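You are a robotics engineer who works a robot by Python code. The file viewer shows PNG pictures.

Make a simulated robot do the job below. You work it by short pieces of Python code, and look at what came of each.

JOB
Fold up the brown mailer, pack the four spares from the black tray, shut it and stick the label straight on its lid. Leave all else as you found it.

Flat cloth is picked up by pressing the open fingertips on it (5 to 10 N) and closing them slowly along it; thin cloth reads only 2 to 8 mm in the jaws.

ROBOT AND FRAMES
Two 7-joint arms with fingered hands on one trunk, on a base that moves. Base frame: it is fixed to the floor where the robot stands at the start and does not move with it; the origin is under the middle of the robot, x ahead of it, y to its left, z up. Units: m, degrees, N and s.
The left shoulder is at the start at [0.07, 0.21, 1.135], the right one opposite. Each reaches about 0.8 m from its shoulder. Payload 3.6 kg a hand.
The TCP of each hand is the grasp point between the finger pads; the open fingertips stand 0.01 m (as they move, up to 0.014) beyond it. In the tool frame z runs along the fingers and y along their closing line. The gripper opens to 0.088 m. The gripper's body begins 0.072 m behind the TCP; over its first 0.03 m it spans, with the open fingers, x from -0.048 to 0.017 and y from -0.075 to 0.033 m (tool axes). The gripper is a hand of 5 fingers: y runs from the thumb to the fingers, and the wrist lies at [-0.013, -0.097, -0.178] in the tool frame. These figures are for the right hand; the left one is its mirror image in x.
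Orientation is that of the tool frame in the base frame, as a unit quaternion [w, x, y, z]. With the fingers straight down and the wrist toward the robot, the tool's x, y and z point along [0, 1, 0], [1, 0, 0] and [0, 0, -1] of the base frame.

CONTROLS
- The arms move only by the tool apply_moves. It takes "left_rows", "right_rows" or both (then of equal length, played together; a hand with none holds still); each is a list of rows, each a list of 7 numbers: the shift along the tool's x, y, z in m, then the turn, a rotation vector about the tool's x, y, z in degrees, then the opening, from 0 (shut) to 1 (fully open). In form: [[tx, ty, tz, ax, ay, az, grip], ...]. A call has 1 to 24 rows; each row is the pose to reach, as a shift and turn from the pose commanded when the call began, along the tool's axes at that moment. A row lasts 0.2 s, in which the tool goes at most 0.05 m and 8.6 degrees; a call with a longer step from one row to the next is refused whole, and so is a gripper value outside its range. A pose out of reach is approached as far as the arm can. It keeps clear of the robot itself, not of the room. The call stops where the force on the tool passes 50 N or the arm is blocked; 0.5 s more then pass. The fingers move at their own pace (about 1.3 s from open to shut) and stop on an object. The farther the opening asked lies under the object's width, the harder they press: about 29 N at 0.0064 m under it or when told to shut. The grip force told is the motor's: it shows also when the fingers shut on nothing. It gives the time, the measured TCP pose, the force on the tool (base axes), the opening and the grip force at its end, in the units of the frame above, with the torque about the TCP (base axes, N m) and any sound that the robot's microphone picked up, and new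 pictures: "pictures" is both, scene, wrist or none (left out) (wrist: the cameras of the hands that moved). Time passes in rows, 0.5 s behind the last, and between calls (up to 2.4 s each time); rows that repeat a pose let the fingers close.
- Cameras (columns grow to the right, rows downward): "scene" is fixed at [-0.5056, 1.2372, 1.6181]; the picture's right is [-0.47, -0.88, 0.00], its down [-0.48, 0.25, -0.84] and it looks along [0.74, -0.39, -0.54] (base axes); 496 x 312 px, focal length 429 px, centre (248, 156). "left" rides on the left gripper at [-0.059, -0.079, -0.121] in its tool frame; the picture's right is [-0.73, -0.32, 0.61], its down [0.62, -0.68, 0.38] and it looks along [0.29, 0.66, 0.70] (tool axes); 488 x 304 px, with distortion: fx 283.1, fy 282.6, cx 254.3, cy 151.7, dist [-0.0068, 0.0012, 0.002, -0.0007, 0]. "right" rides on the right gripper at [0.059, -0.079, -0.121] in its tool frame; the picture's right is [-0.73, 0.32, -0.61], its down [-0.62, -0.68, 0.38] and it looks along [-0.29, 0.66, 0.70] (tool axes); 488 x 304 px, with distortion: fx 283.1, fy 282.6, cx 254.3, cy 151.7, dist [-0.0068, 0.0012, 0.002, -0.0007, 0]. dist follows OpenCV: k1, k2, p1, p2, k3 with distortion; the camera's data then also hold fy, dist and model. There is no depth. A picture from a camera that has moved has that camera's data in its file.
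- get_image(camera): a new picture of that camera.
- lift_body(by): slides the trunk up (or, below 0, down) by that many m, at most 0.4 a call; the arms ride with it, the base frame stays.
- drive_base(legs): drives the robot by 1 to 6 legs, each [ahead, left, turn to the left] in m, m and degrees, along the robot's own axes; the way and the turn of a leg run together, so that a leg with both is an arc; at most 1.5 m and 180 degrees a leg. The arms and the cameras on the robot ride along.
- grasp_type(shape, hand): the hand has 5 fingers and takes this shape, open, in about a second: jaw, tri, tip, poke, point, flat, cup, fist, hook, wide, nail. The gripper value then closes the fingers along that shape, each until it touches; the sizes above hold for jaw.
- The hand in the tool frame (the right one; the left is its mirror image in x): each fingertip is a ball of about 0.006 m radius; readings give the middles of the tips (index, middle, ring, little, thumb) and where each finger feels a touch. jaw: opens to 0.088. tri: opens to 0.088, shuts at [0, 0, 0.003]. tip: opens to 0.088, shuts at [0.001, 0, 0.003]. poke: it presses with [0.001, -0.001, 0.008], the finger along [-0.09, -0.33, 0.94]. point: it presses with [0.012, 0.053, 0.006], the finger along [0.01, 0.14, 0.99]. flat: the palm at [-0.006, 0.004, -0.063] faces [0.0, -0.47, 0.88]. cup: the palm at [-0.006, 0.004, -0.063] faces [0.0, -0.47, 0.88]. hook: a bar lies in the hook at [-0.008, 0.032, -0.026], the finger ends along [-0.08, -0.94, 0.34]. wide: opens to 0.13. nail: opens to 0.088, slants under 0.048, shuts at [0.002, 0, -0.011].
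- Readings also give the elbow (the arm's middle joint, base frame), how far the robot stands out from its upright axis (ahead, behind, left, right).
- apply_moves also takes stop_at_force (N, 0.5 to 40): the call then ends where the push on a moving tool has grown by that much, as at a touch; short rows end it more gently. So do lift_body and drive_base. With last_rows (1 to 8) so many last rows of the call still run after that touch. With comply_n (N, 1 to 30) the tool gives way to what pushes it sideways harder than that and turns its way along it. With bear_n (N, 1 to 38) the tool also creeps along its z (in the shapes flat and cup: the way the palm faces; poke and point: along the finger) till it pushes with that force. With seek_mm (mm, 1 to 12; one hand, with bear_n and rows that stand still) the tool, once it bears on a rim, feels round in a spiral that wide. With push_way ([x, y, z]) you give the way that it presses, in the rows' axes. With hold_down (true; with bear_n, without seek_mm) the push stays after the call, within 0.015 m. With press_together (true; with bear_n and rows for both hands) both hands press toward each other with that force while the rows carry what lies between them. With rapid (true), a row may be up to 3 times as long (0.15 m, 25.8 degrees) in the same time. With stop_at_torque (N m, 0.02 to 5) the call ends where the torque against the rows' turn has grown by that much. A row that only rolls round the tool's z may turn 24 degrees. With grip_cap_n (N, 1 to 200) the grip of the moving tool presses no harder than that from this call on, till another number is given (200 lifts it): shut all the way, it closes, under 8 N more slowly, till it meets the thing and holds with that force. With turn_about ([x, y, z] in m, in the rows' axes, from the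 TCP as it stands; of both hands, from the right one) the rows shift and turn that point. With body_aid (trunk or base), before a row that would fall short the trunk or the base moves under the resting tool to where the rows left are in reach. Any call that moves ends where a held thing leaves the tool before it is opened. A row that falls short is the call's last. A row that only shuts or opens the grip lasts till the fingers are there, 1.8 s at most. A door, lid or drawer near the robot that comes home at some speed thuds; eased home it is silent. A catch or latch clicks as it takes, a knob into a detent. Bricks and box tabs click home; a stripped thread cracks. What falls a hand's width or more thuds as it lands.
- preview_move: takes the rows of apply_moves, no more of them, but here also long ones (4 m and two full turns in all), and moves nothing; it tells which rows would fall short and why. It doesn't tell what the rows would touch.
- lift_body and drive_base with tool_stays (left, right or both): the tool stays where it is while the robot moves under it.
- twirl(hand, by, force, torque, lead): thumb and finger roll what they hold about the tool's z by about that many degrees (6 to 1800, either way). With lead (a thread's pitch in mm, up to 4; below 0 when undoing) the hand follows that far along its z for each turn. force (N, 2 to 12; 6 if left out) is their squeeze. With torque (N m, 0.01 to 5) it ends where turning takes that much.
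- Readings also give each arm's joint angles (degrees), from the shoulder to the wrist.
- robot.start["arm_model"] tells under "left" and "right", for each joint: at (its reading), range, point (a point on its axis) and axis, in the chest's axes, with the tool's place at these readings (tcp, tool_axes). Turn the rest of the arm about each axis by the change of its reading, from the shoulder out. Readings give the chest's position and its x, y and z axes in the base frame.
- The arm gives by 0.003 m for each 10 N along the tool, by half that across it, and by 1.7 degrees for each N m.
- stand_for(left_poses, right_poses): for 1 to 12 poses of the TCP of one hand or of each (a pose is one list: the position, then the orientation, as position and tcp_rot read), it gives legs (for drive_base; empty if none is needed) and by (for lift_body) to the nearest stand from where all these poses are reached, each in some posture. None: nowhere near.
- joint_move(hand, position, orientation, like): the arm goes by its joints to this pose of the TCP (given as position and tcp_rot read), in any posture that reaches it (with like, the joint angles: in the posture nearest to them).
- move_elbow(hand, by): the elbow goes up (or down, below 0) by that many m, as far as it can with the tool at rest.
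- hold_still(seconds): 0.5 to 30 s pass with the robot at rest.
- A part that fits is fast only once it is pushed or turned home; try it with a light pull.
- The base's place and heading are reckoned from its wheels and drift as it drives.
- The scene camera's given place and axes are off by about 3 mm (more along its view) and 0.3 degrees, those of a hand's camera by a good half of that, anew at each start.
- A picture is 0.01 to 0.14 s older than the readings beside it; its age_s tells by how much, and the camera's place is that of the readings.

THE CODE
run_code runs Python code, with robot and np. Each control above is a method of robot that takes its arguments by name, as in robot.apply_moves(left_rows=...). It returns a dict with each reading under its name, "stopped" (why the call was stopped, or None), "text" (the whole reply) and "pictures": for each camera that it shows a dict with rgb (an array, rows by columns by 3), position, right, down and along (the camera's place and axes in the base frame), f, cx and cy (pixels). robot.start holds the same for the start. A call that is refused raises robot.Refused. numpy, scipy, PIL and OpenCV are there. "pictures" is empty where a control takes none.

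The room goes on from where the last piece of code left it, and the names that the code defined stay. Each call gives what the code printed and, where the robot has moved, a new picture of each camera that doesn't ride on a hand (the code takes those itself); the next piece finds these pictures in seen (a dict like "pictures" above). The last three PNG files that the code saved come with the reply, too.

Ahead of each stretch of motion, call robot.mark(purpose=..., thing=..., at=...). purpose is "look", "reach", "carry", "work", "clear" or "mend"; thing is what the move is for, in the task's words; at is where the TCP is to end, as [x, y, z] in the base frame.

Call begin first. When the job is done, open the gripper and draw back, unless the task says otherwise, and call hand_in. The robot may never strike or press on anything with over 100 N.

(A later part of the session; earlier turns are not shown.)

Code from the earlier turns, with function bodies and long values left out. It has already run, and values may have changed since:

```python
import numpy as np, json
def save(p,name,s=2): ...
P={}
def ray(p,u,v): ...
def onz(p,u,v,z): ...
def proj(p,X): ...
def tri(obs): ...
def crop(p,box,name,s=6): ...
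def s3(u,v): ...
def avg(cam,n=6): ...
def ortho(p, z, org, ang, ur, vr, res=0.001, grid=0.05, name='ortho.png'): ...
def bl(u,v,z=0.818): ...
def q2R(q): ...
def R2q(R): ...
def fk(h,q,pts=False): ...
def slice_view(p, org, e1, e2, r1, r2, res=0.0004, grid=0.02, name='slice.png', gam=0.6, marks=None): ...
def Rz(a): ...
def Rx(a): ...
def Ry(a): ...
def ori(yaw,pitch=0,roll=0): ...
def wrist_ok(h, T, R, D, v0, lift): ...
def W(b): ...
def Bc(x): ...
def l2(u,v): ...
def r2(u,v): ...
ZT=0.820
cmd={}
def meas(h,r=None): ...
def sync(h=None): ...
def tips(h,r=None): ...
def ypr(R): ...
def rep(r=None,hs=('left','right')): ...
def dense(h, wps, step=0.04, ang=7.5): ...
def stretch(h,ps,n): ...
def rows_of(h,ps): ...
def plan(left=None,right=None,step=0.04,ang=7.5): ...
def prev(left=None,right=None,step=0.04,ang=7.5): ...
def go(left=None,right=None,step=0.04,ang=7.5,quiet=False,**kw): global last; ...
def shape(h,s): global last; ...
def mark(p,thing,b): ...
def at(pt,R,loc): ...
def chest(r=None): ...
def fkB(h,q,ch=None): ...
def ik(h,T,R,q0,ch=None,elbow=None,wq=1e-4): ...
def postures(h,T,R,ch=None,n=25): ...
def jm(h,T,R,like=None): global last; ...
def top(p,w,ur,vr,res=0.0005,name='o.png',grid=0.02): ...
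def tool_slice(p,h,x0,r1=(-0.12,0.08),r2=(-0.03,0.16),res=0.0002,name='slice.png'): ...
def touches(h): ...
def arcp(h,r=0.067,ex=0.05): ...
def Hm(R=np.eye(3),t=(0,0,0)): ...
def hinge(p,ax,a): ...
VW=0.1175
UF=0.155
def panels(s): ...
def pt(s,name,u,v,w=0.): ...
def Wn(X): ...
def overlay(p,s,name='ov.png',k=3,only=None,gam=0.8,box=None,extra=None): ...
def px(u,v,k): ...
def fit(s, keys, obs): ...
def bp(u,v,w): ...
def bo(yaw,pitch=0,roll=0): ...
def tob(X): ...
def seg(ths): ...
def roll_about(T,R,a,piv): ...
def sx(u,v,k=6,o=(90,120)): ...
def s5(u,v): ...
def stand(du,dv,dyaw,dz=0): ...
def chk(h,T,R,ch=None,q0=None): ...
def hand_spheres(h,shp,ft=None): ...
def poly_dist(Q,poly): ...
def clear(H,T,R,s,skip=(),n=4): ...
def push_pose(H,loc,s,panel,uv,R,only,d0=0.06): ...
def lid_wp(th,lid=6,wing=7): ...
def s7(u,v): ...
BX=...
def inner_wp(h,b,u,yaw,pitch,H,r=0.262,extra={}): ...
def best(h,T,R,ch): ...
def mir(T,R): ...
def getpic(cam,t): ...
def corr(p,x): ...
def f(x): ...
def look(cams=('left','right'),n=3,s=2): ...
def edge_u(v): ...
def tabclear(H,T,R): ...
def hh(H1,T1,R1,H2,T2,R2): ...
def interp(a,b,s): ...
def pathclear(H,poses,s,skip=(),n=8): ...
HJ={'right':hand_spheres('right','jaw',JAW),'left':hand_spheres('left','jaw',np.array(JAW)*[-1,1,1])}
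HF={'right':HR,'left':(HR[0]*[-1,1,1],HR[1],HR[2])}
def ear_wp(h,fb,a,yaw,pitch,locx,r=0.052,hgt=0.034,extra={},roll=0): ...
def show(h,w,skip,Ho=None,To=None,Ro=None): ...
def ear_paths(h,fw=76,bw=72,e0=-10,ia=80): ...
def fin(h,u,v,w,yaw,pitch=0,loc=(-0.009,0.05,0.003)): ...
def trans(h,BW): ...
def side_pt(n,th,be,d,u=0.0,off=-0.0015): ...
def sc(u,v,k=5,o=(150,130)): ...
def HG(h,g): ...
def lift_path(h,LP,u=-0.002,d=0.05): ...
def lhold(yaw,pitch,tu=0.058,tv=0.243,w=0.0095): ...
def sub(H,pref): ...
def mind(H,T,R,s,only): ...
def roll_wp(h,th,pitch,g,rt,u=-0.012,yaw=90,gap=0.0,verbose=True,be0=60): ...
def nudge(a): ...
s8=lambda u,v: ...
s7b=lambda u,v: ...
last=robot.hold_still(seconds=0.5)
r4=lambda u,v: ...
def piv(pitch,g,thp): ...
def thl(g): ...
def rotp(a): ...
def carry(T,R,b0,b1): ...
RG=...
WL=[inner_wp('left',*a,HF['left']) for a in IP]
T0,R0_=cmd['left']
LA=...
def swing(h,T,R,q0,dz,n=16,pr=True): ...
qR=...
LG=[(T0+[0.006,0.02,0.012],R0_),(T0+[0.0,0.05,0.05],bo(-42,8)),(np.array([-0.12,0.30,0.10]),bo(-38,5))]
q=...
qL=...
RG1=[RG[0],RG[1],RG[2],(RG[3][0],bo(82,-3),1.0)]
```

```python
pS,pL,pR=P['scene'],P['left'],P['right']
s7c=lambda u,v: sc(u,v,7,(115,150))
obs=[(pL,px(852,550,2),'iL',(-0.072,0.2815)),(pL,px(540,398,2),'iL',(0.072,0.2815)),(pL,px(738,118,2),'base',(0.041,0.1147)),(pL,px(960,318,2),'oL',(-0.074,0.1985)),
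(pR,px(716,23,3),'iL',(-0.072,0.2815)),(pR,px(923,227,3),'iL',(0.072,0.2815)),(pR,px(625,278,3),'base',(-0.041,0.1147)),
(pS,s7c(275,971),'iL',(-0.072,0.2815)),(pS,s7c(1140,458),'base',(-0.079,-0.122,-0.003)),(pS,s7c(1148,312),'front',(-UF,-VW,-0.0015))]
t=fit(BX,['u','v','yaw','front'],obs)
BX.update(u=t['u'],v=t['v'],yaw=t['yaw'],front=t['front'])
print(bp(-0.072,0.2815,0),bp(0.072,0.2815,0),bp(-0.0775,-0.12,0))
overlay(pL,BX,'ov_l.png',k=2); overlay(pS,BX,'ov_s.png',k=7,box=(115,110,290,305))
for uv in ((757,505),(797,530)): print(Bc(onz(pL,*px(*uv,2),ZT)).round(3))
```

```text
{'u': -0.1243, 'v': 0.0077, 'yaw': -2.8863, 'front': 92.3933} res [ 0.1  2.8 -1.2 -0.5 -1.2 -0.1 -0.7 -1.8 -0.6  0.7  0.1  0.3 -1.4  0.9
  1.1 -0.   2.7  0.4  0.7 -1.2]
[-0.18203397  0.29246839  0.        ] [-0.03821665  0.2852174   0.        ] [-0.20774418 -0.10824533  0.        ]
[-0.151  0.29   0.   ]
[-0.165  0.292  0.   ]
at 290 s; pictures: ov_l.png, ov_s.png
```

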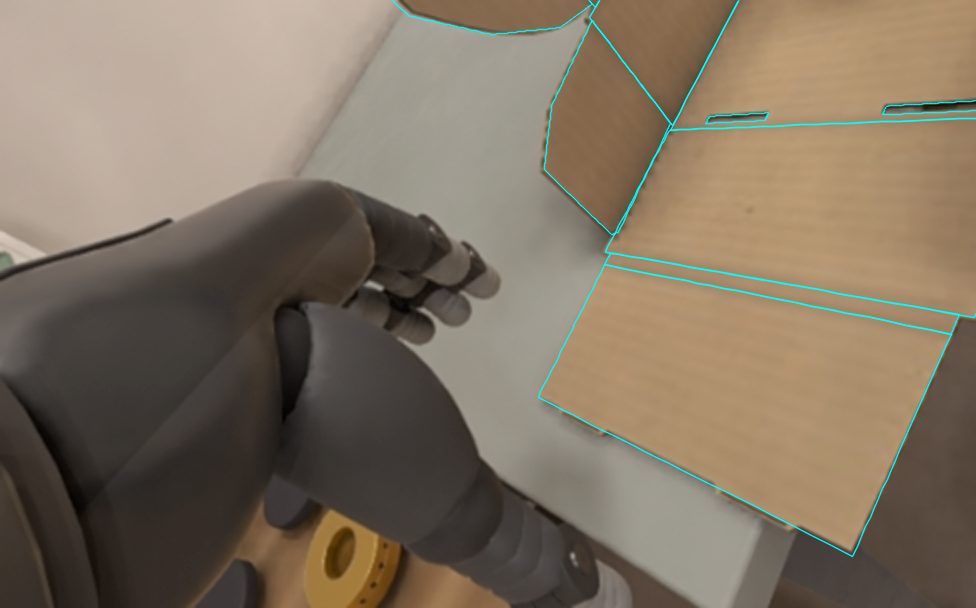

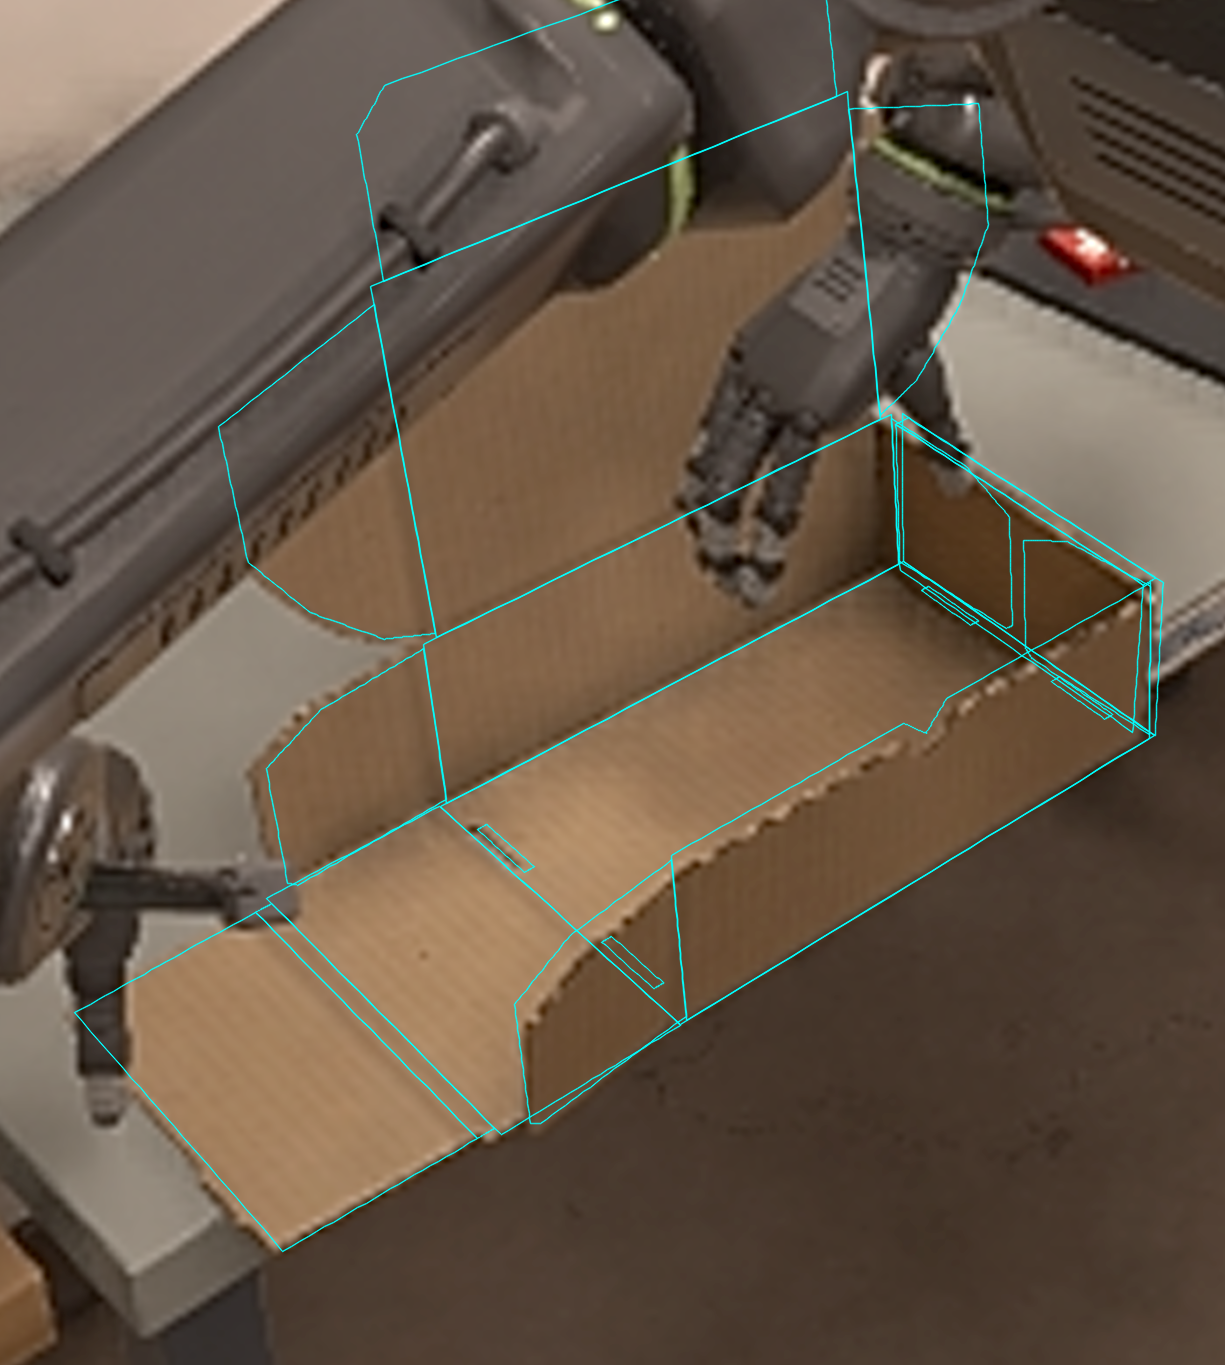

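```python
BX.update(front=87,v=0.009)
mark('reach','left outer wall of the mailer',bp(-0.012,0.116,0.013))
last=robot.move_elbow(hand='right',by=-0.2); rep(last)
last=robot.move_elbow(hand='left',by=-0.09); rep(last)
sync()
```

```text
t 292.1 stopped: None
  left T [-0.1236  0.3012  0.095 ] ypr [-35.5   5.9  -0.4] F [ 0.3 -0.6 -1. ] w 0.0804 ff 0.1 q [-26, 74, -26, 114, 31, -11, 20] elb [-0.39  0.5   0.45]
  right T [-0.1269 -0.0229  0.1082] ypr [84.1 -2.9  0.1] F [0.5 0.9 0.2] w 0.0813 ff 0.2 q [30, 36, -70, 111, 52, -55, -22] elb [-0.26 -0.37  0.33]
t 293.7 stopped: None
  left T [-0.1237  0.3009  0.0951] ypr [-35.6   6.   -0.5] F [ 0.5 -0.6  0.6] w 0.0804 ff 0.0 q [-36, 46, 4, 114, 63, -35, -33] elb [-0.48  0.44  0.36]
  right T [-0.1269 -0.0227  0.1083] ypr [84.1 -2.8  0. ] F [-0.1 -0.1  0. ] w 0.0813 ff 0.0 q [30, 36, -70, 111, 52, -55, -22] elb [-0.26 -0.37  0.33]
at 294 s; pictures: scene
```

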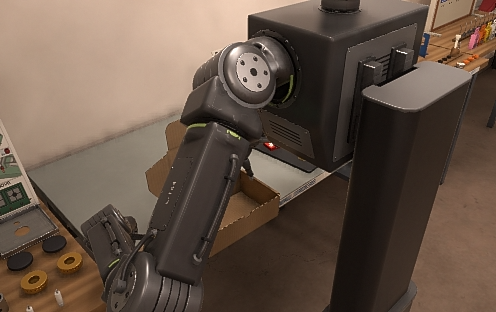

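```python
def edge_u(v): return -0.153+(v-0.29)/(-0.54)*(-0.009)
IPL=[(0,-0.061,45,12),(8,-0.060,45,12),(17,-0.057,48,12),(28,-0.049,54,11),(40,-0.034,62,10),(54,-0.018,72,8),(68,-0.008,80,6),(82,0,86,4),(96,0,90,3),(110,0,90,2)]
WL=[inner_wp('left',*a,HF['left']) for a in IPL]
RR=bo(90,0); THr=bp(-0.005,0.116,0.013)
for w in WL: print(w[0].round(3),w[2][2],w[2][3],tabclear(HF['left'],*w[:2]),hh(HF['left'],*w[:2],HJ['right'],THr,RR)[0])
pathclear(HF['left'],WL[:6],BX,skip=('iL',))
LA=[(np.array([-0.225,0.345,0.07]),bo(-41,9)),(np.array([-0.285,0.35,0.0]),bo(-45,12)),(np.array([-0.285,0.345,-0.05]),bo(-45,12)),(WL[0][0]+[-0.02,0.016,-0.008],WL[0][1]),(WL[0][0]+[0,0,-0.006],WL[0][1])]
pathclear(HF['left'],[cmd['left']]+LA,BX)
RG2=[(bp(-0.008,0.06,0.08),bo(88,0),1.0),(THr+[0,-0.008,0.025],RR,1.0),(THr+[0,0,0.004],RR,1.0)]
pathclear(HJ['right'],[cmd['right']]+RG2,BX)
prev(left=LA,right=RG2)
```

```text
[-0.234  0.329 -0.056] f1_0.6 [-0.078, 0.279, -0.007] (0.0048, 'f3_1.0') 0.1009
[-0.233  0.332 -0.046] f1_0.6 [-0.077, 0.281, -0.008] (0.0037, 'f3_1.0') 0.1004
[-0.227  0.336 -0.034] f1_0.6 [-0.073, 0.285, -0.009] (0.0008, 'f2_1.0') 0.0984
[-0.213  0.341 -0.017] f0_0.8 [-0.077, 0.278, -0.008] (0.0083, 'f2_1.0') 0.0933
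[-0.189  0.341 -0.   ] f0_0.8 [-0.06, 0.283, -0.01] (0.0241, 'f2_1.0') 0.0833
[-0.161  0.336  0.019] f1_1.0 [-0.018, 0.263, -0.009] (0.0407, 'f2_1.0') 0.066
[-0.14   0.328  0.032] f1_1.0 [-0.008, 0.263, -0.009] (0.0506, 'f1_1.0') 0.0534
[-0.124  0.317  0.042] f1_1.0 [0.0, 0.263, -0.009] (0.0572, 'f1_1.0') 0.0406
[-0.118  0.303  0.046] f1_1.0 [0.0, 0.263, -0.009] (0.0605, 'f1_1.0') 0.028
[-0.119  0.289  0.048] f1_1.0 [0.0, 0.263, -0.009] (0.0601, 'f1_1.0') 0.015
  seg 0 (0.0484, 'sL', 'f0_1.0', [-0.081, 0.258, -0.017]) tab (0.0037, 'f3_1.0')
  seg 1 (0.0487, 'sL', 'f0_1.0', [-0.08, 0.259, -0.012]) tab (0.0008, 'f2_1.0')
  seg 2 (0.0499, 'sL', 'f0_1.0', [-0.078, 0.261, 0.0]) tab (-0.0008, 'f2_1.0')
  seg 3 (0.0523, 'sL', 'f0_1.0', [-0.07, 0.262, 0.015]) tab (0.0083, 'f2_1.0')
  seg 4 (0.0523, 'sL', 'f1_1.0', [-0.027, 0.253, 0.034]) tab (0.0241, 'f2_1.0')
  seg 0 (0.0742, 'wL', 'f0_1.0', [0.194, 0.243, 0.042]) tab (0.0928, 'f2_1.0')
  seg 1 (0.043, 'iL', 'f2_1.0', [-0.106, 0.3, 0.03]) tab (0.062, 'f2_1.0')
  seg 2 (0.0315, 'iL', 'f2_1.0', [-0.106, 0.297, -0.002]) tab (0.0557, 'f3_1.0')
  seg 3 (0.0216, 'iL', 'f1_0.8', [-0.093, 0.288, -0.021]) tab (0.0253, 'f3_1.0')
  seg 4 (0.0049, 'iL', 'f1_0.6', [-0.078, 0.279, -0.013]) tab (0.0048, 'f3_1.0')
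  seg 0 (0.0342, 'iR', 'th_1.0', [-0.004, -0.177, -0.032]) tab (0.071, 'f0_1.0')
  seg 1 (0.026, 'oL', 'f0_1.0', [-0.01, 0.158, 0.032]) tab (0.029, 'f0_1.0')
  seg 2 (0.005, 'oL', 'f0_1.0', [-0.01, 0.166, 0.011]) tab (0.008, 'f0_1.0')
10 rows; every row is in reach
left fingertips at the last pose, as now bent (base frame): [[0.169, 1.105, 0.767], [0.178, 1.116, 0.766], [0.185, 1.128, 0.77], [0.188, 1.141, 0.785], [0.089, 1.159, 0.748]]
right fingertips at the last pose, as now bent (base frame): [[0.278, 1.018, 0.836], [0.291, 1.023, 0.834], [0.305, 1.026, 0.837], [0.319, 1.028, 0.854], [0.306, 0.923, 0.837]]
at 296 s; pictures: scene
```

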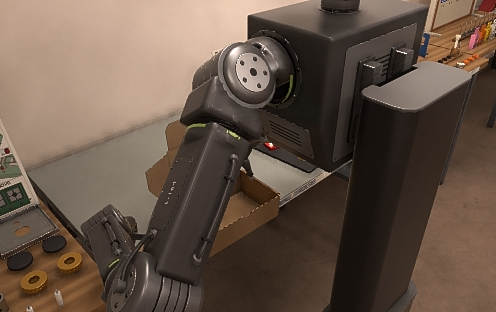

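```python
IPL=[(0,-0.067,42,12),(8,-0.066,42,12),(17,-0.064,45,12),(28,-0.054,52,11),(40,-0.036,62,10),(54,-0.018,72,8),(68,-0.008,80,6),(82,0,86,4),(96,0,90,3),(110,0,90,2)]
WL=[inner_wp('left',*a,HF['left']) for a in IPL]
for w in WL[:6]: print(w[0].round(3),w[2][2],w[2][3],tabclear(HF['left'],*w[:2]))
pathclear(HF['left'],WL[:6],BX,skip=('iL',))
LA=[(np.array([-0.225,0.345,0.07]),bo(-40,9)),(np.array([-0.285,0.345,0.0]),bo(-42,12)),(np.array([-0.285,0.34,-0.045]),bo(-42,12)),(WL[0][0]+[-0.02,0.014,-0.008],WL[0][1]),(WL[0][0]+[0,0,-0.006],WL[0][1])]
pathclear(HF['left'],[cmd['left']]+LA,BX)
```

```text
[-0.243  0.326 -0.049] f1_0.8 [-0.078, 0.272, -0.006] (0.013, 'f2_1.0')
[-0.242  0.328 -0.04 ] f1_0.8 [-0.077, 0.274, -0.007] (0.0119, 'f2_1.0')
[-0.237  0.332 -0.03 ] f1_0.8 [-0.075, 0.276, -0.009] (0.0091, 'f2_1.0')
[-0.22   0.337 -0.014] f1_0.8 [-0.063, 0.279, -0.01] (0.0114, 'f2_1.0')
[-0.191  0.341 -0.   ] f0_0.8 [-0.062, 0.283, -0.01] (0.0241, 'f2_1.0')
[-0.161  0.336  0.019] f1_1.0 [-0.018, 0.263, -0.009] (0.0407, 'f2_1.0')
  seg 0 (0.0467, 'sL', 'f0_1.0', [-0.087, 0.255, -0.015]) tab (0.0119, 'f2_1.0')
  seg 1 (0.0472, 'sL', 'f0_1.0', [-0.086, 0.257, -0.006]) tab (0.0091, 'f2_1.0')
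  seg 2 (0.0487, 'sL', 'f0_1.0', [-0.084, 0.259, 0.004]) tab (0.007, 'f2_1.0')
  seg 3 (0.0509, 'sL', 'f0_1.0', [-0.075, 0.259, 0.018]) tab (0.0114, 'f2_1.0')
  seg 4 (0.0523, 'sL', 'f1_1.0', [-0.029, 0.253, 0.034]) tab (0.0241, 'f2_1.0')
  seg 0 (0.0742, 'wL', 'f0_1.0', [0.194, 0.243, 0.042]) tab (0.0928, 'f2_1.0')
  seg 1 (0.0413, 'iL', 'f2_1.0', [-0.105, 0.299, 0.03]) tab (0.061, 'f2_1.0')
  seg 2 (0.0291, 'iL', 'f2_1.0', [-0.104, 0.295, -0.004]) tab (0.055, 'f2_1.0')
  seg 3 (0.0207, 'iL', 'f1_0.9', [-0.093, 0.28, -0.02]) tab (0.0332, 'f2_1.0')
  seg 4 (0.0042, 'iL', 'f1_0.8', [-0.078, 0.272, -0.012]) tab (0.013, 'f2_1.0')
at 296 s; pictures: none, as the robot has not moved
```

```python
mark('reach','left side flap of the mailer',LA[-1][0])
shape('left','flat'); sync('left')
go(left=LA,right=RG2,step=0.035)
mark('work','hold the mailer down',THr)
go(right=[(THr+[0,0,0.002],RR)]*4,bear_n=24,hold_down=True)
look(('left','right'))
overlay(P['left'],BX,'ov_l.png',k=2)
overlay(P['right'],BX,'ov_r.png',k=2)
```

```text
left flat [[-0.0098, 0.0798, -0.0201], [0.0092, 0.0851, -0.0121], [0.0274, 0.0791, -0.0163], [0.0446, 0.0602, -0.0257], [-0.0414, 0.0435, -0.0369]]
t 299.4 stopped: None
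  left T [-0.2457  0.3249 -0.0541] ypr [-44.9  12.1  -0.1] F [ 1.5 -0.2 -0.1] w 0.0002 ff 0.1 q [-37, 28, 7, 79, 108, -43, -113] elb [-0.52  0.36  0.32]
  right T [-0.1239  0.1265  0.0193] ypr [86.9 -0.1  0.1] F [-0.8 -0.7  0.3] w 0.0813 ff 0.0 q [28, 7, -77, 76, 48, -44, -29] elb [-0.24 -0.22  0.28]
  | left joints allow a turn about the tool's z of: [270.0, -170.0]
  | right joints allow a turn about the tool's z of: [70.0, -60.0]
t 300.4 stopped: None
  left T [-0.2481  0.3244 -0.053 ] ypr [-44.9  12.   -0.1] F [ 0.  -0.3  0.7] w 0.0002 ff 0.0 q [-37, 27, 7, 78, 108, -43, -113] elb [-0.52  0.36  0.32]
  right T [-0.1241  0.128   0.0091] ypr [86.9  1.2 -0.3] F [ 0.5 -2.9 20. ] w 0.0801 ff 0.1 q [28, 7, -77, 74, 49, -41, -32] elb [-0.24 -0.22  0.28]
  | left_mean force: [0.18, 0.01, -0.03]
  | right_mean force: [0.67, -2.1, 11.05]
  | right_still pressing with: 24
  | right_touch: [-, [-0.0083, 0.0517, 0.0081], -, -, [-0.0001, -0.0508, 0.0063]]
  | right joints allow a turn about the tool's z of: [60.0, -50.0]
at 301 s; pictures: scene, right.png, ov_l.png, ov_r.png
```

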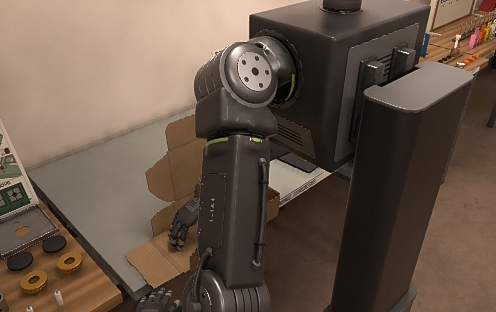

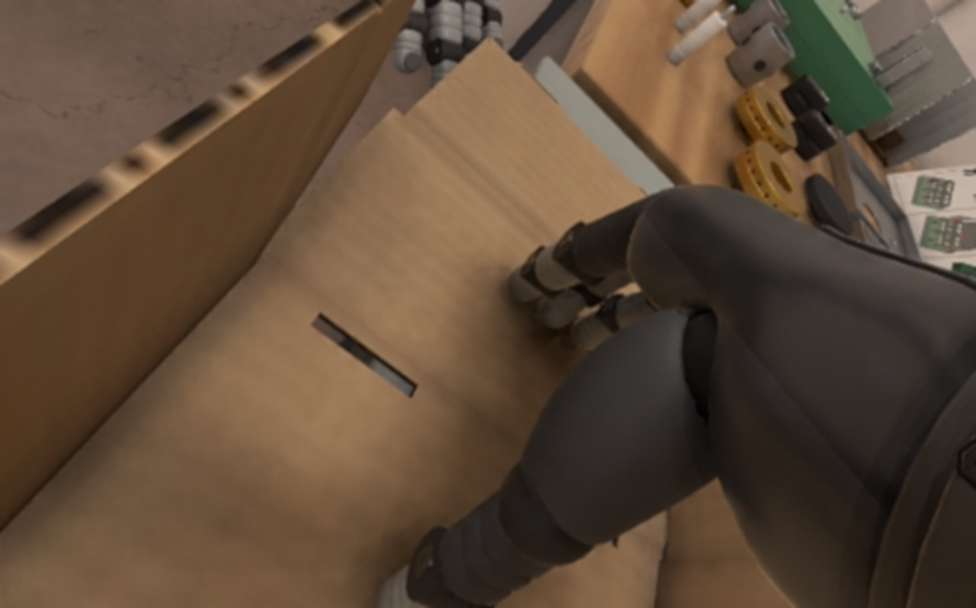

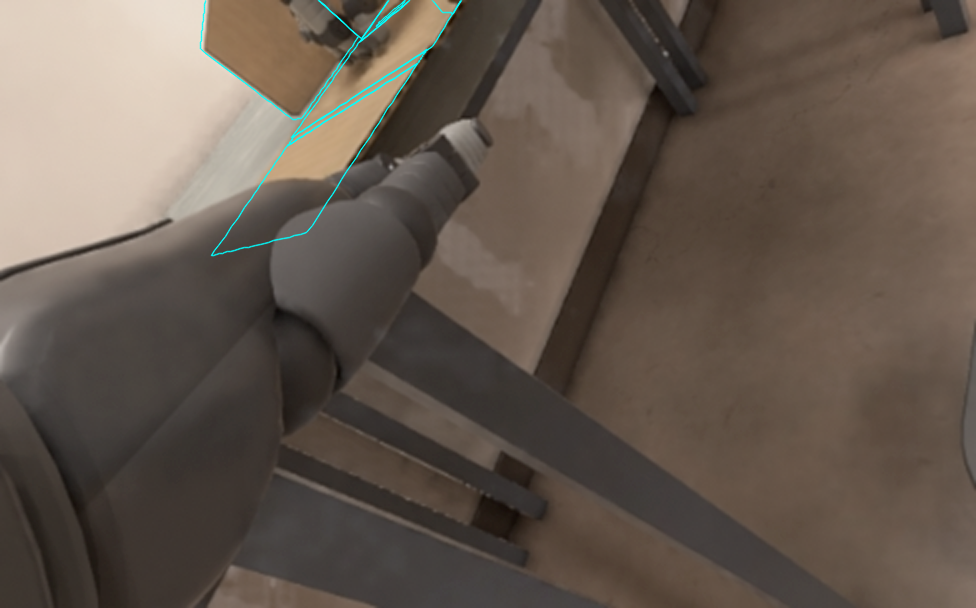

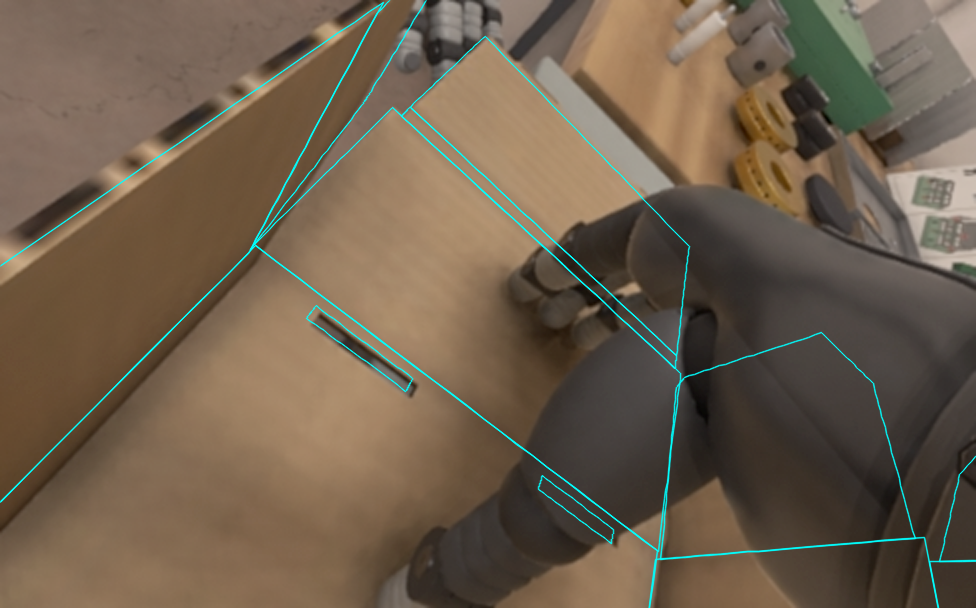

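```python
print(cmd['left'][0],meas('left')[0])
cmd['left']=(0.5*(cmd['left'][0]+meas('left')[0]),cmd['left'][1])
mark('work','fold the left inner wall',WL[5][0])
go(left=[w[:2] for w in WL[:6]],step=0.012,ang=5)
look(('left','right'))
overlay(P['left'],dict(BX,iL=54),'ov_l.png',k=2)
overlay(P['right'],dict(BX,iL=54),'ov_r.png',k=2)
```

```text
[-0.24322387  0.32628201 -0.05497937] [-0.24811672  0.32444688 -0.053     ]
t 304.1 stopped: None
  left T [-0.1607  0.3377  0.0209] ypr [-74.8   7.8  -0.3] F [-0.6  1.8 -2.8] w 0.0806 ff 0.1 q [-21, 47, -6, 84, 100, -60, -101] elb [-0.43  0.43  0.34]
  right T [-0.1233  0.1286  0.0112] ypr [86.5  1.5 -0.3] F [-0.1 -4.8 23.9] w 0.0778 ff 0.0 q [28, 7, -77, 74, 49, -41, -32] elb [-0.24 -0.22  0.28]
  | left_touch: [[-0.0148, 0.0826, -0.026], [0.0048, 0.0918, -0.0216], -, -, -]
  | right_still pressing with: 24
  | right_touch: [-, [-0.0066, 0.0528, 0.0089], -, -, [0.0027, -0.0541, 0.0062]]
  | left joints allow a turn about the tool's z of: [190.0, -110.0]
at 304 s; pictures: scene, right.png, ov_l.png, ov_r.png
```

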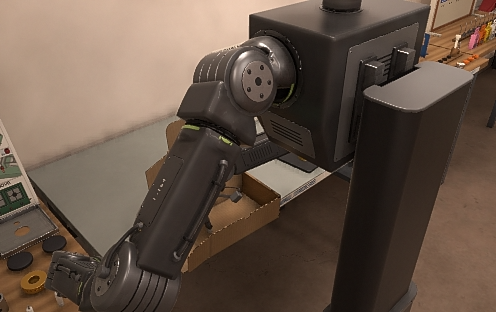

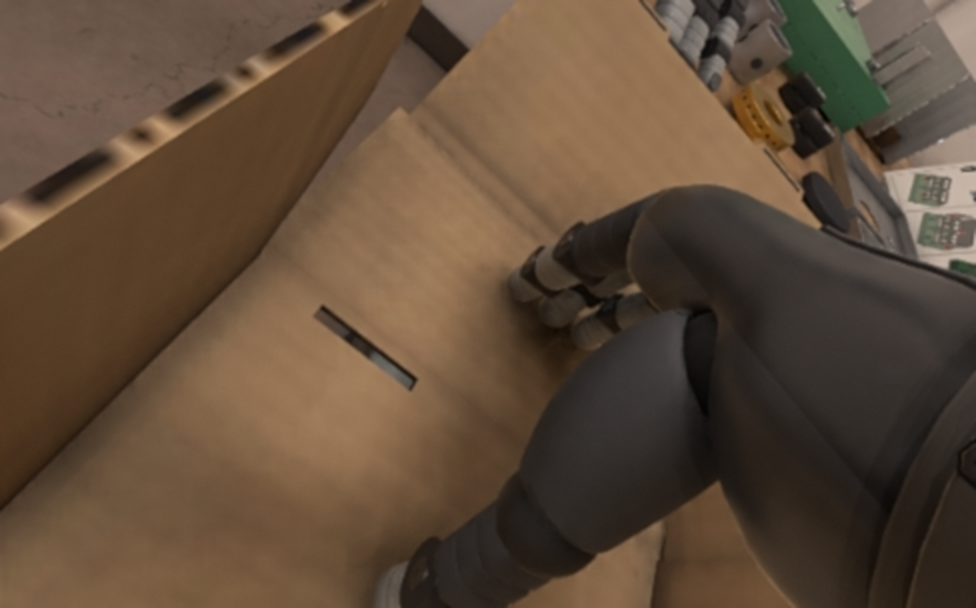

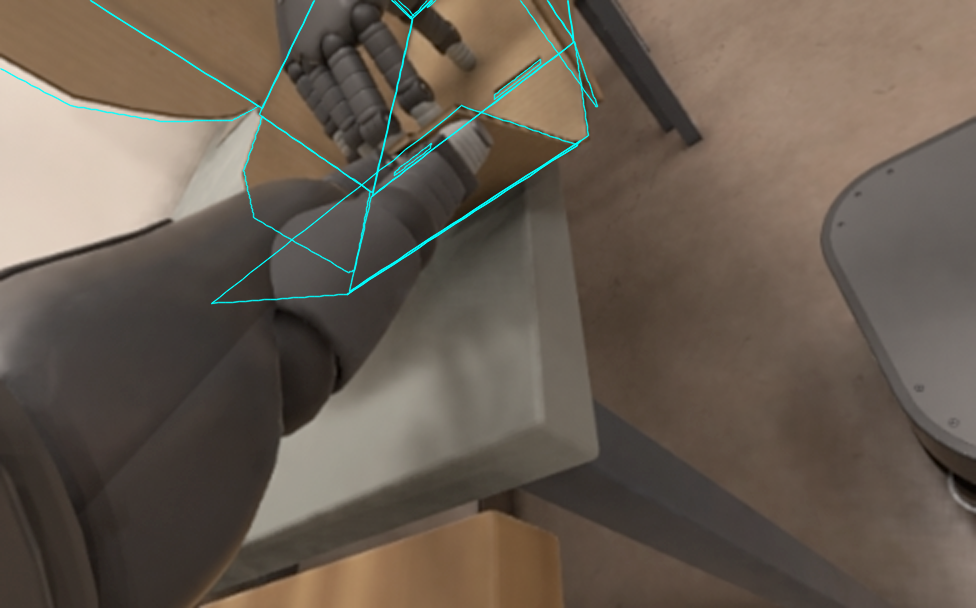

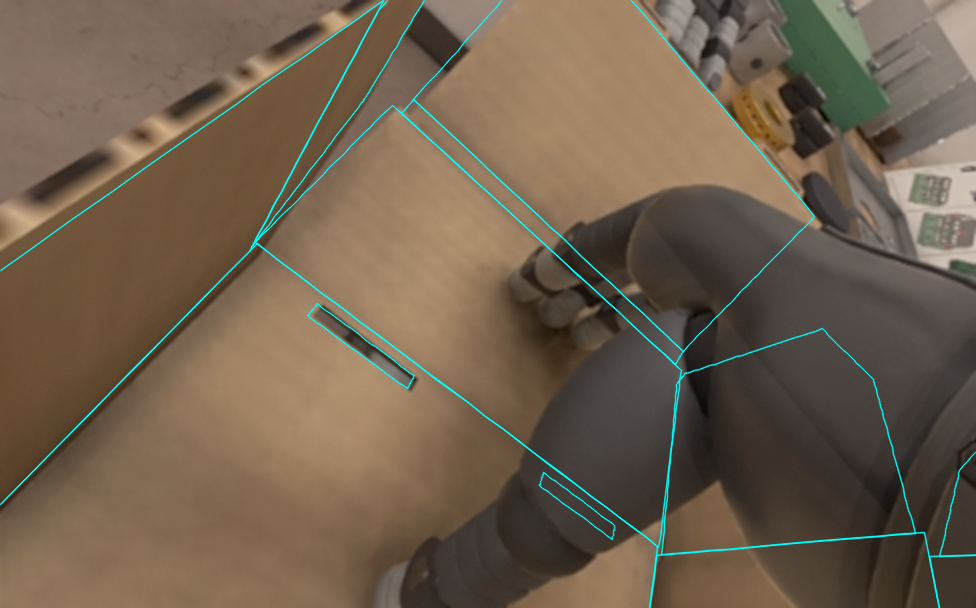

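```python
mark('work','fold the left inner wall',WL[9][0])
go(left=[w[:2] for w in WL[6:10]],step=0.015,ang=5)
look(('right',),n=2); overlay(P['right'],dict(BX,iL=112),'ov_r0.png',k=2)
Tb=cmd['left'][0]+Rz(BX['yaw'])@np.array([0,0.077,-0.008])
mark('clear','left inner wall',Tb)
go(left=[(Tb,bo(-90,2))],step=0.025)
TH3=bp(-0.004,-0.042,0.013)
T0=cmd['right'][0]
mark('reach','floor of the mailer',TH3)
go(right=[(T0+[0,-0.002,0.02],cmd['right'][1],None,0.02),(T0*0.5+TH3*0.5+[0,0,0.03],cmd['right'][1]),(TH3+[0,0.012,0.018],cmd['right'][1]),(TH3+[0,0.002,0.007],cmd['right'][1],None,0.015)],step=0.04)
sync('right')
look(('left','right'))
overlay(P['left'],dict(BX,iL=50),'ov_l.png',k=2)
overlay(P['right'],dict(BX,iL=50),'ov_r.png',k=2)
print([tob(x).round(3) for x in tips('right')])
```

```text
t 306.5 stopped: None
  left T [-0.119   0.2893  0.0488] ypr [-92.9   2.1  -0.1] F [-0.5  1.4 -0.1] w 0.0002 ff 0.2 q [-3, 50, -22, 89, 90, -66, -94] elb [-0.36  0.44  0.34]
  right T [-0.123   0.1287  0.0116] ypr [86.5  1.6 -0.3] F [-0.8 -4.6 25.6] w 0.0782 ff 0.1 q [28, 7, -77, 74, 49, -41, -32] elb [-0.24 -0.22  0.28]
  | left_touch: [-, [0.0055, 0.0946, -0.0167], -, -, -]
  | right_still pressing with: 24
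  | right_touch: [-, [-0.0075, 0.0537, 0.0092], -, -, [0.0014, -0.0545, 0.0056]]
  | left joints allow a turn about the tool's z of: [170.0, -130.0]
t 309.0 stopped: None
  left T [-0.114   0.3681  0.0411] ypr [-92.9   1.8  -0.1] F [-0.3 -0.1  0. ] w 0.0002 ff 0.1 q [1, 54, -23, 75, 99, -70, -108] elb [-0.35  0.46  0.36]
  right T [-0.1208  0.1288  0.0103] ypr [86.6  1.6 -0.3] F [-0.4 -4.8 25.5] w 0.0782 ff 0.0 q [28, 7, -77, 73, 49, -41, -32] elb [-0.24 -0.22  0.28]
  | right_still pressing with: 24
  | right_touch: [-, [-0.0074, 0.0519, 0.0095], -, -, [0.003, -0.0539, 0.0057]]
  | left joints allow a turn about the tool's z of: [120.0, -60.0]
t 311.4 stopped: None
  left T [-0.1111  0.3682  0.04  ] ypr [-92.9   2.   -0.2] F [-0.3 -1.3  0.3] w 0.0002 ff 0.0 q [0, 54, -23, 75, 99, -70, -108] elb [-0.35  0.45  0.36]
  right T [-0.1281 -0.0313  0.0233] ypr [87.  -0.1  0. ] F [-0.2 -0.6  0.9] w 0.0858 ff 0.0 q [26, 34, -74, 95, 60, -41, -40] elb [-0.27 -0.36  0.31]
  | right joints allow a turn about the tool's z of: [110.0, -190.0]
[array([-0.007,  0.008,  0.022]), array([0.007, 0.01 , 0.02 ]), array([0.021, 0.01 , 0.023]), array([0.036, 0.009, 0.039]), array([-0.001, -0.09 ,  0.022])]
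at 311 s; pictures: scene, right.png, ov_l.png, ov_r.png
```

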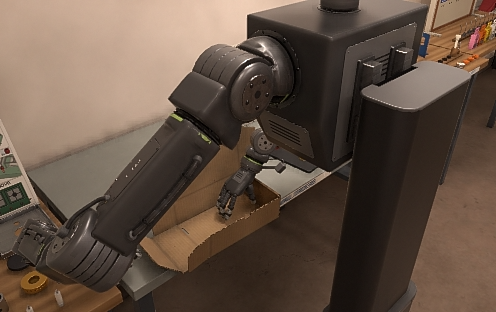

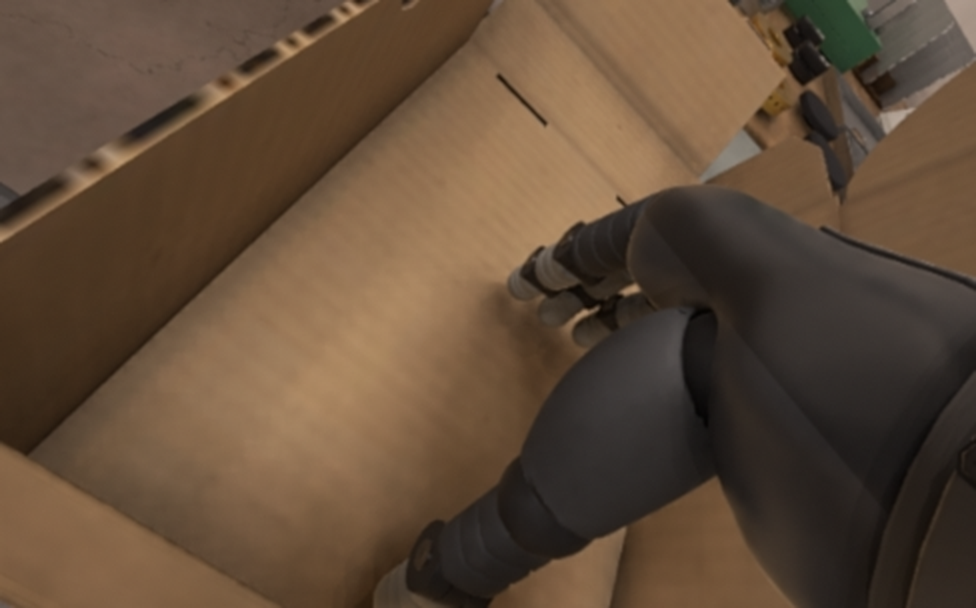

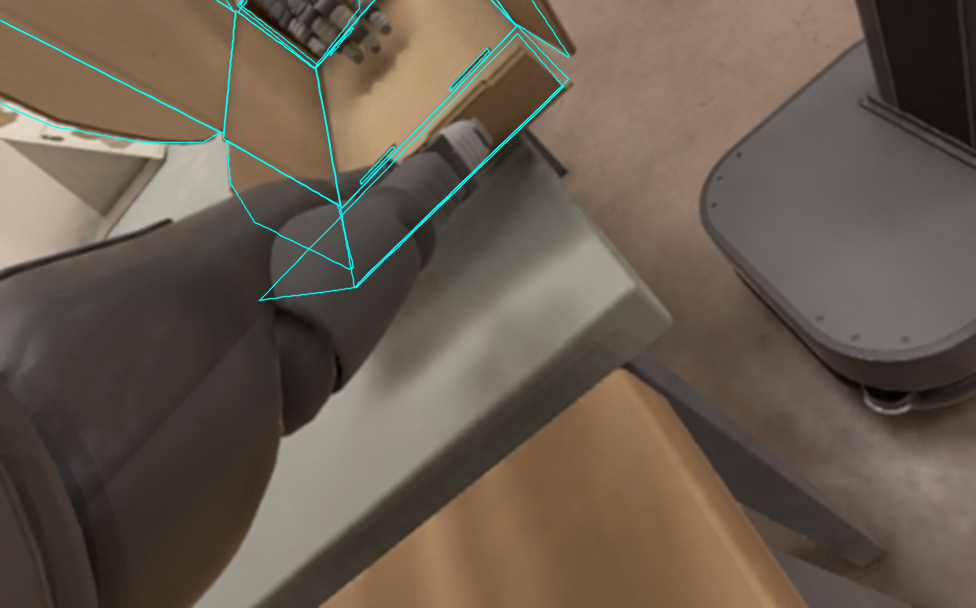

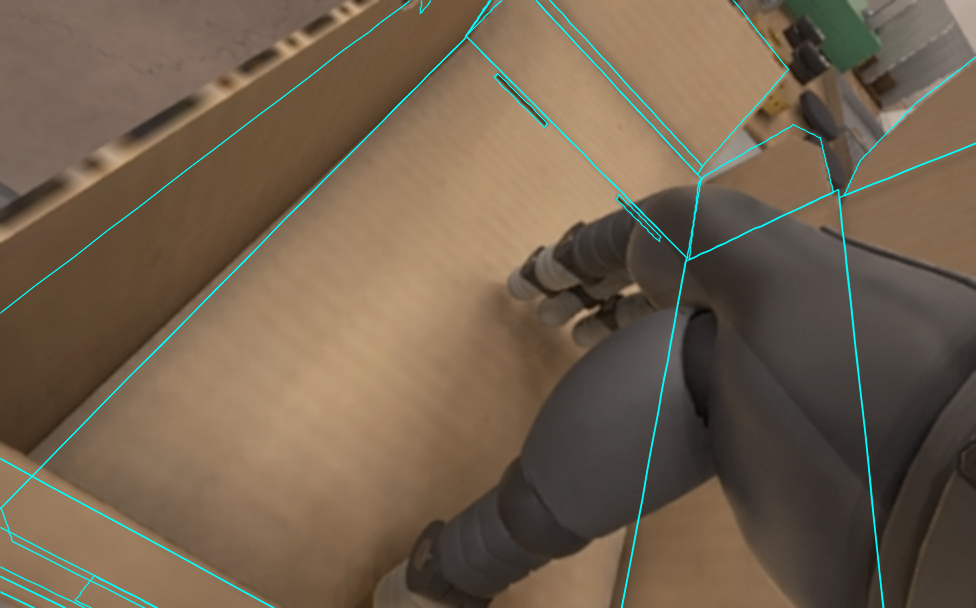

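```python
BX.update(front=84)
mark('work','hold the mailer down',TH3)
go(right=[(TH3+[0,-0.002,0.002],RR)]*4,bear_n=22,hold_down=True)
WQ=[inner_wp('left',b,0,90,2,HF['left']) for b in (52,70,88,104,120,136,152,166,182)]
mark('work','fold the left inner wall',WQ[-1][0])
go(left=[w[:2] for w in WQ[:-1]]+[WQ[-1][:2]+(None,0.008)],step=0.02)
RET=[WQ[6][:2],WQ[4][:2],(WQ[2][0]+[0,0.004,0.006],WQ[2][1]),(bp(-0.02,0.34,0.065),bo(-86,2)),(bp(-0.09,0.322,0.065),bo(-72,0))]
mark('clear','left inner wall',RET[-1][0])
go(left=RET,step=0.035)
shape('left','jaw')
look(('left','right'))
s=dict(BX,iL=85)
overlay(P['left'],s,'ov_l.png',k=2)
overlay(P['right'],s,'ov_r.png',k=2)
```

```text
t 312.7 stopped: None
  left T [-0.1135  0.3675  0.0398] ypr [-92.9   2.   -0.2] F [-0.1  0.5 -0.9] w 0.0002 ff 0.0 q [1, 54, -23, 74, 99, -70, -108] elb [-0.35  0.45  0.36]
  right T [-0.1301 -0.0333  0.0101] ypr [87.2  1.6 -0.4] F [-0.6 -3.  23.5] w 0.085 ff 0.0 q [26, 33, -75, 92, 63, -38, -45] elb [-0.27 -0.35  0.31]
  | left_mean force: [0.09, 0.11, -0.03]
  | right_mean force: [0.48, -2.55, 18.11]
  | right_still pressing with: 22
  | right_touch: [-, [-0.0071, 0.0529, 0.0093], -, -, [-0.0005, -0.0502, 0.0055]]
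  | right joints allow a turn about the tool's z of: [100.0, -180.0]
t 315.7 stopped: None
  left T [-0.1196  0.2369  0.    ] ypr [-92.9   2.3  -0.2] F [-0.5  0.6  1.5] w 0.0802 ff 0.0 q [1, 43, -31, 83, 85, -60, -94] elb [-0.35  0.41  0.32]
  right T [-0.1293 -0.0353  0.0096] ypr [87.1  1.2 -0.5] F [ 0.1 -4.  21.1] w 0.0783 ff 0.0 q [26, 33, -75, 92, 63, -38, -45] elb [-0.27 -0.35  0.31]
  | left_touch: [-, [0.009, 0.0914, -0.0154], -, -, -]
  | right_still pressing with: 22
  | right_touch: [-, [-0.0072, 0.0531, 0.008], -, -, [0.0022, -0.0539, 0.0058]]
  | left joints allow a turn about the tool's z of: [180.0, -110.0]
t 318.2 stopped: None
  left T [-0.1966  0.3344  0.0641] ypr [-75.   -0.3  -0. ] F [-1.5  0.   1. ] w 0.0802 ff 0.0 q [-35, 67, -10, 104, 101, -39, -87] elb [-0.42  0.49  0.43]
  right T [-0.1315 -0.0343  0.0116] ypr [87.3  1.7 -0.5] F [-0.2 -2.3 21.1] w 0.0767 ff 0.0 q [26, 34, -75, 92, 64, -38, -45] elb [-0.27 -0.35  0.31]
  | right_still pressing with: 22
  | right_touch: [-, [-0.0068, 0.0532, 0.0101], -, -, [0.0034, -0.0528, 0.0061]]
  | left joints allow a turn about the tool's z of: [190.0, -20.0]
left jaw [[-0.006, 0.051, 0.002], [0.0089, 0.051, 0.0032], [0.0237, 0.0548, -0.0018], [0.0372, 0.0505, -0.0175], [-0.0086, -0.044, 0.0039]]
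at 319 s; pictures: scene, right.png, ov_l.png, ov_r.png
```

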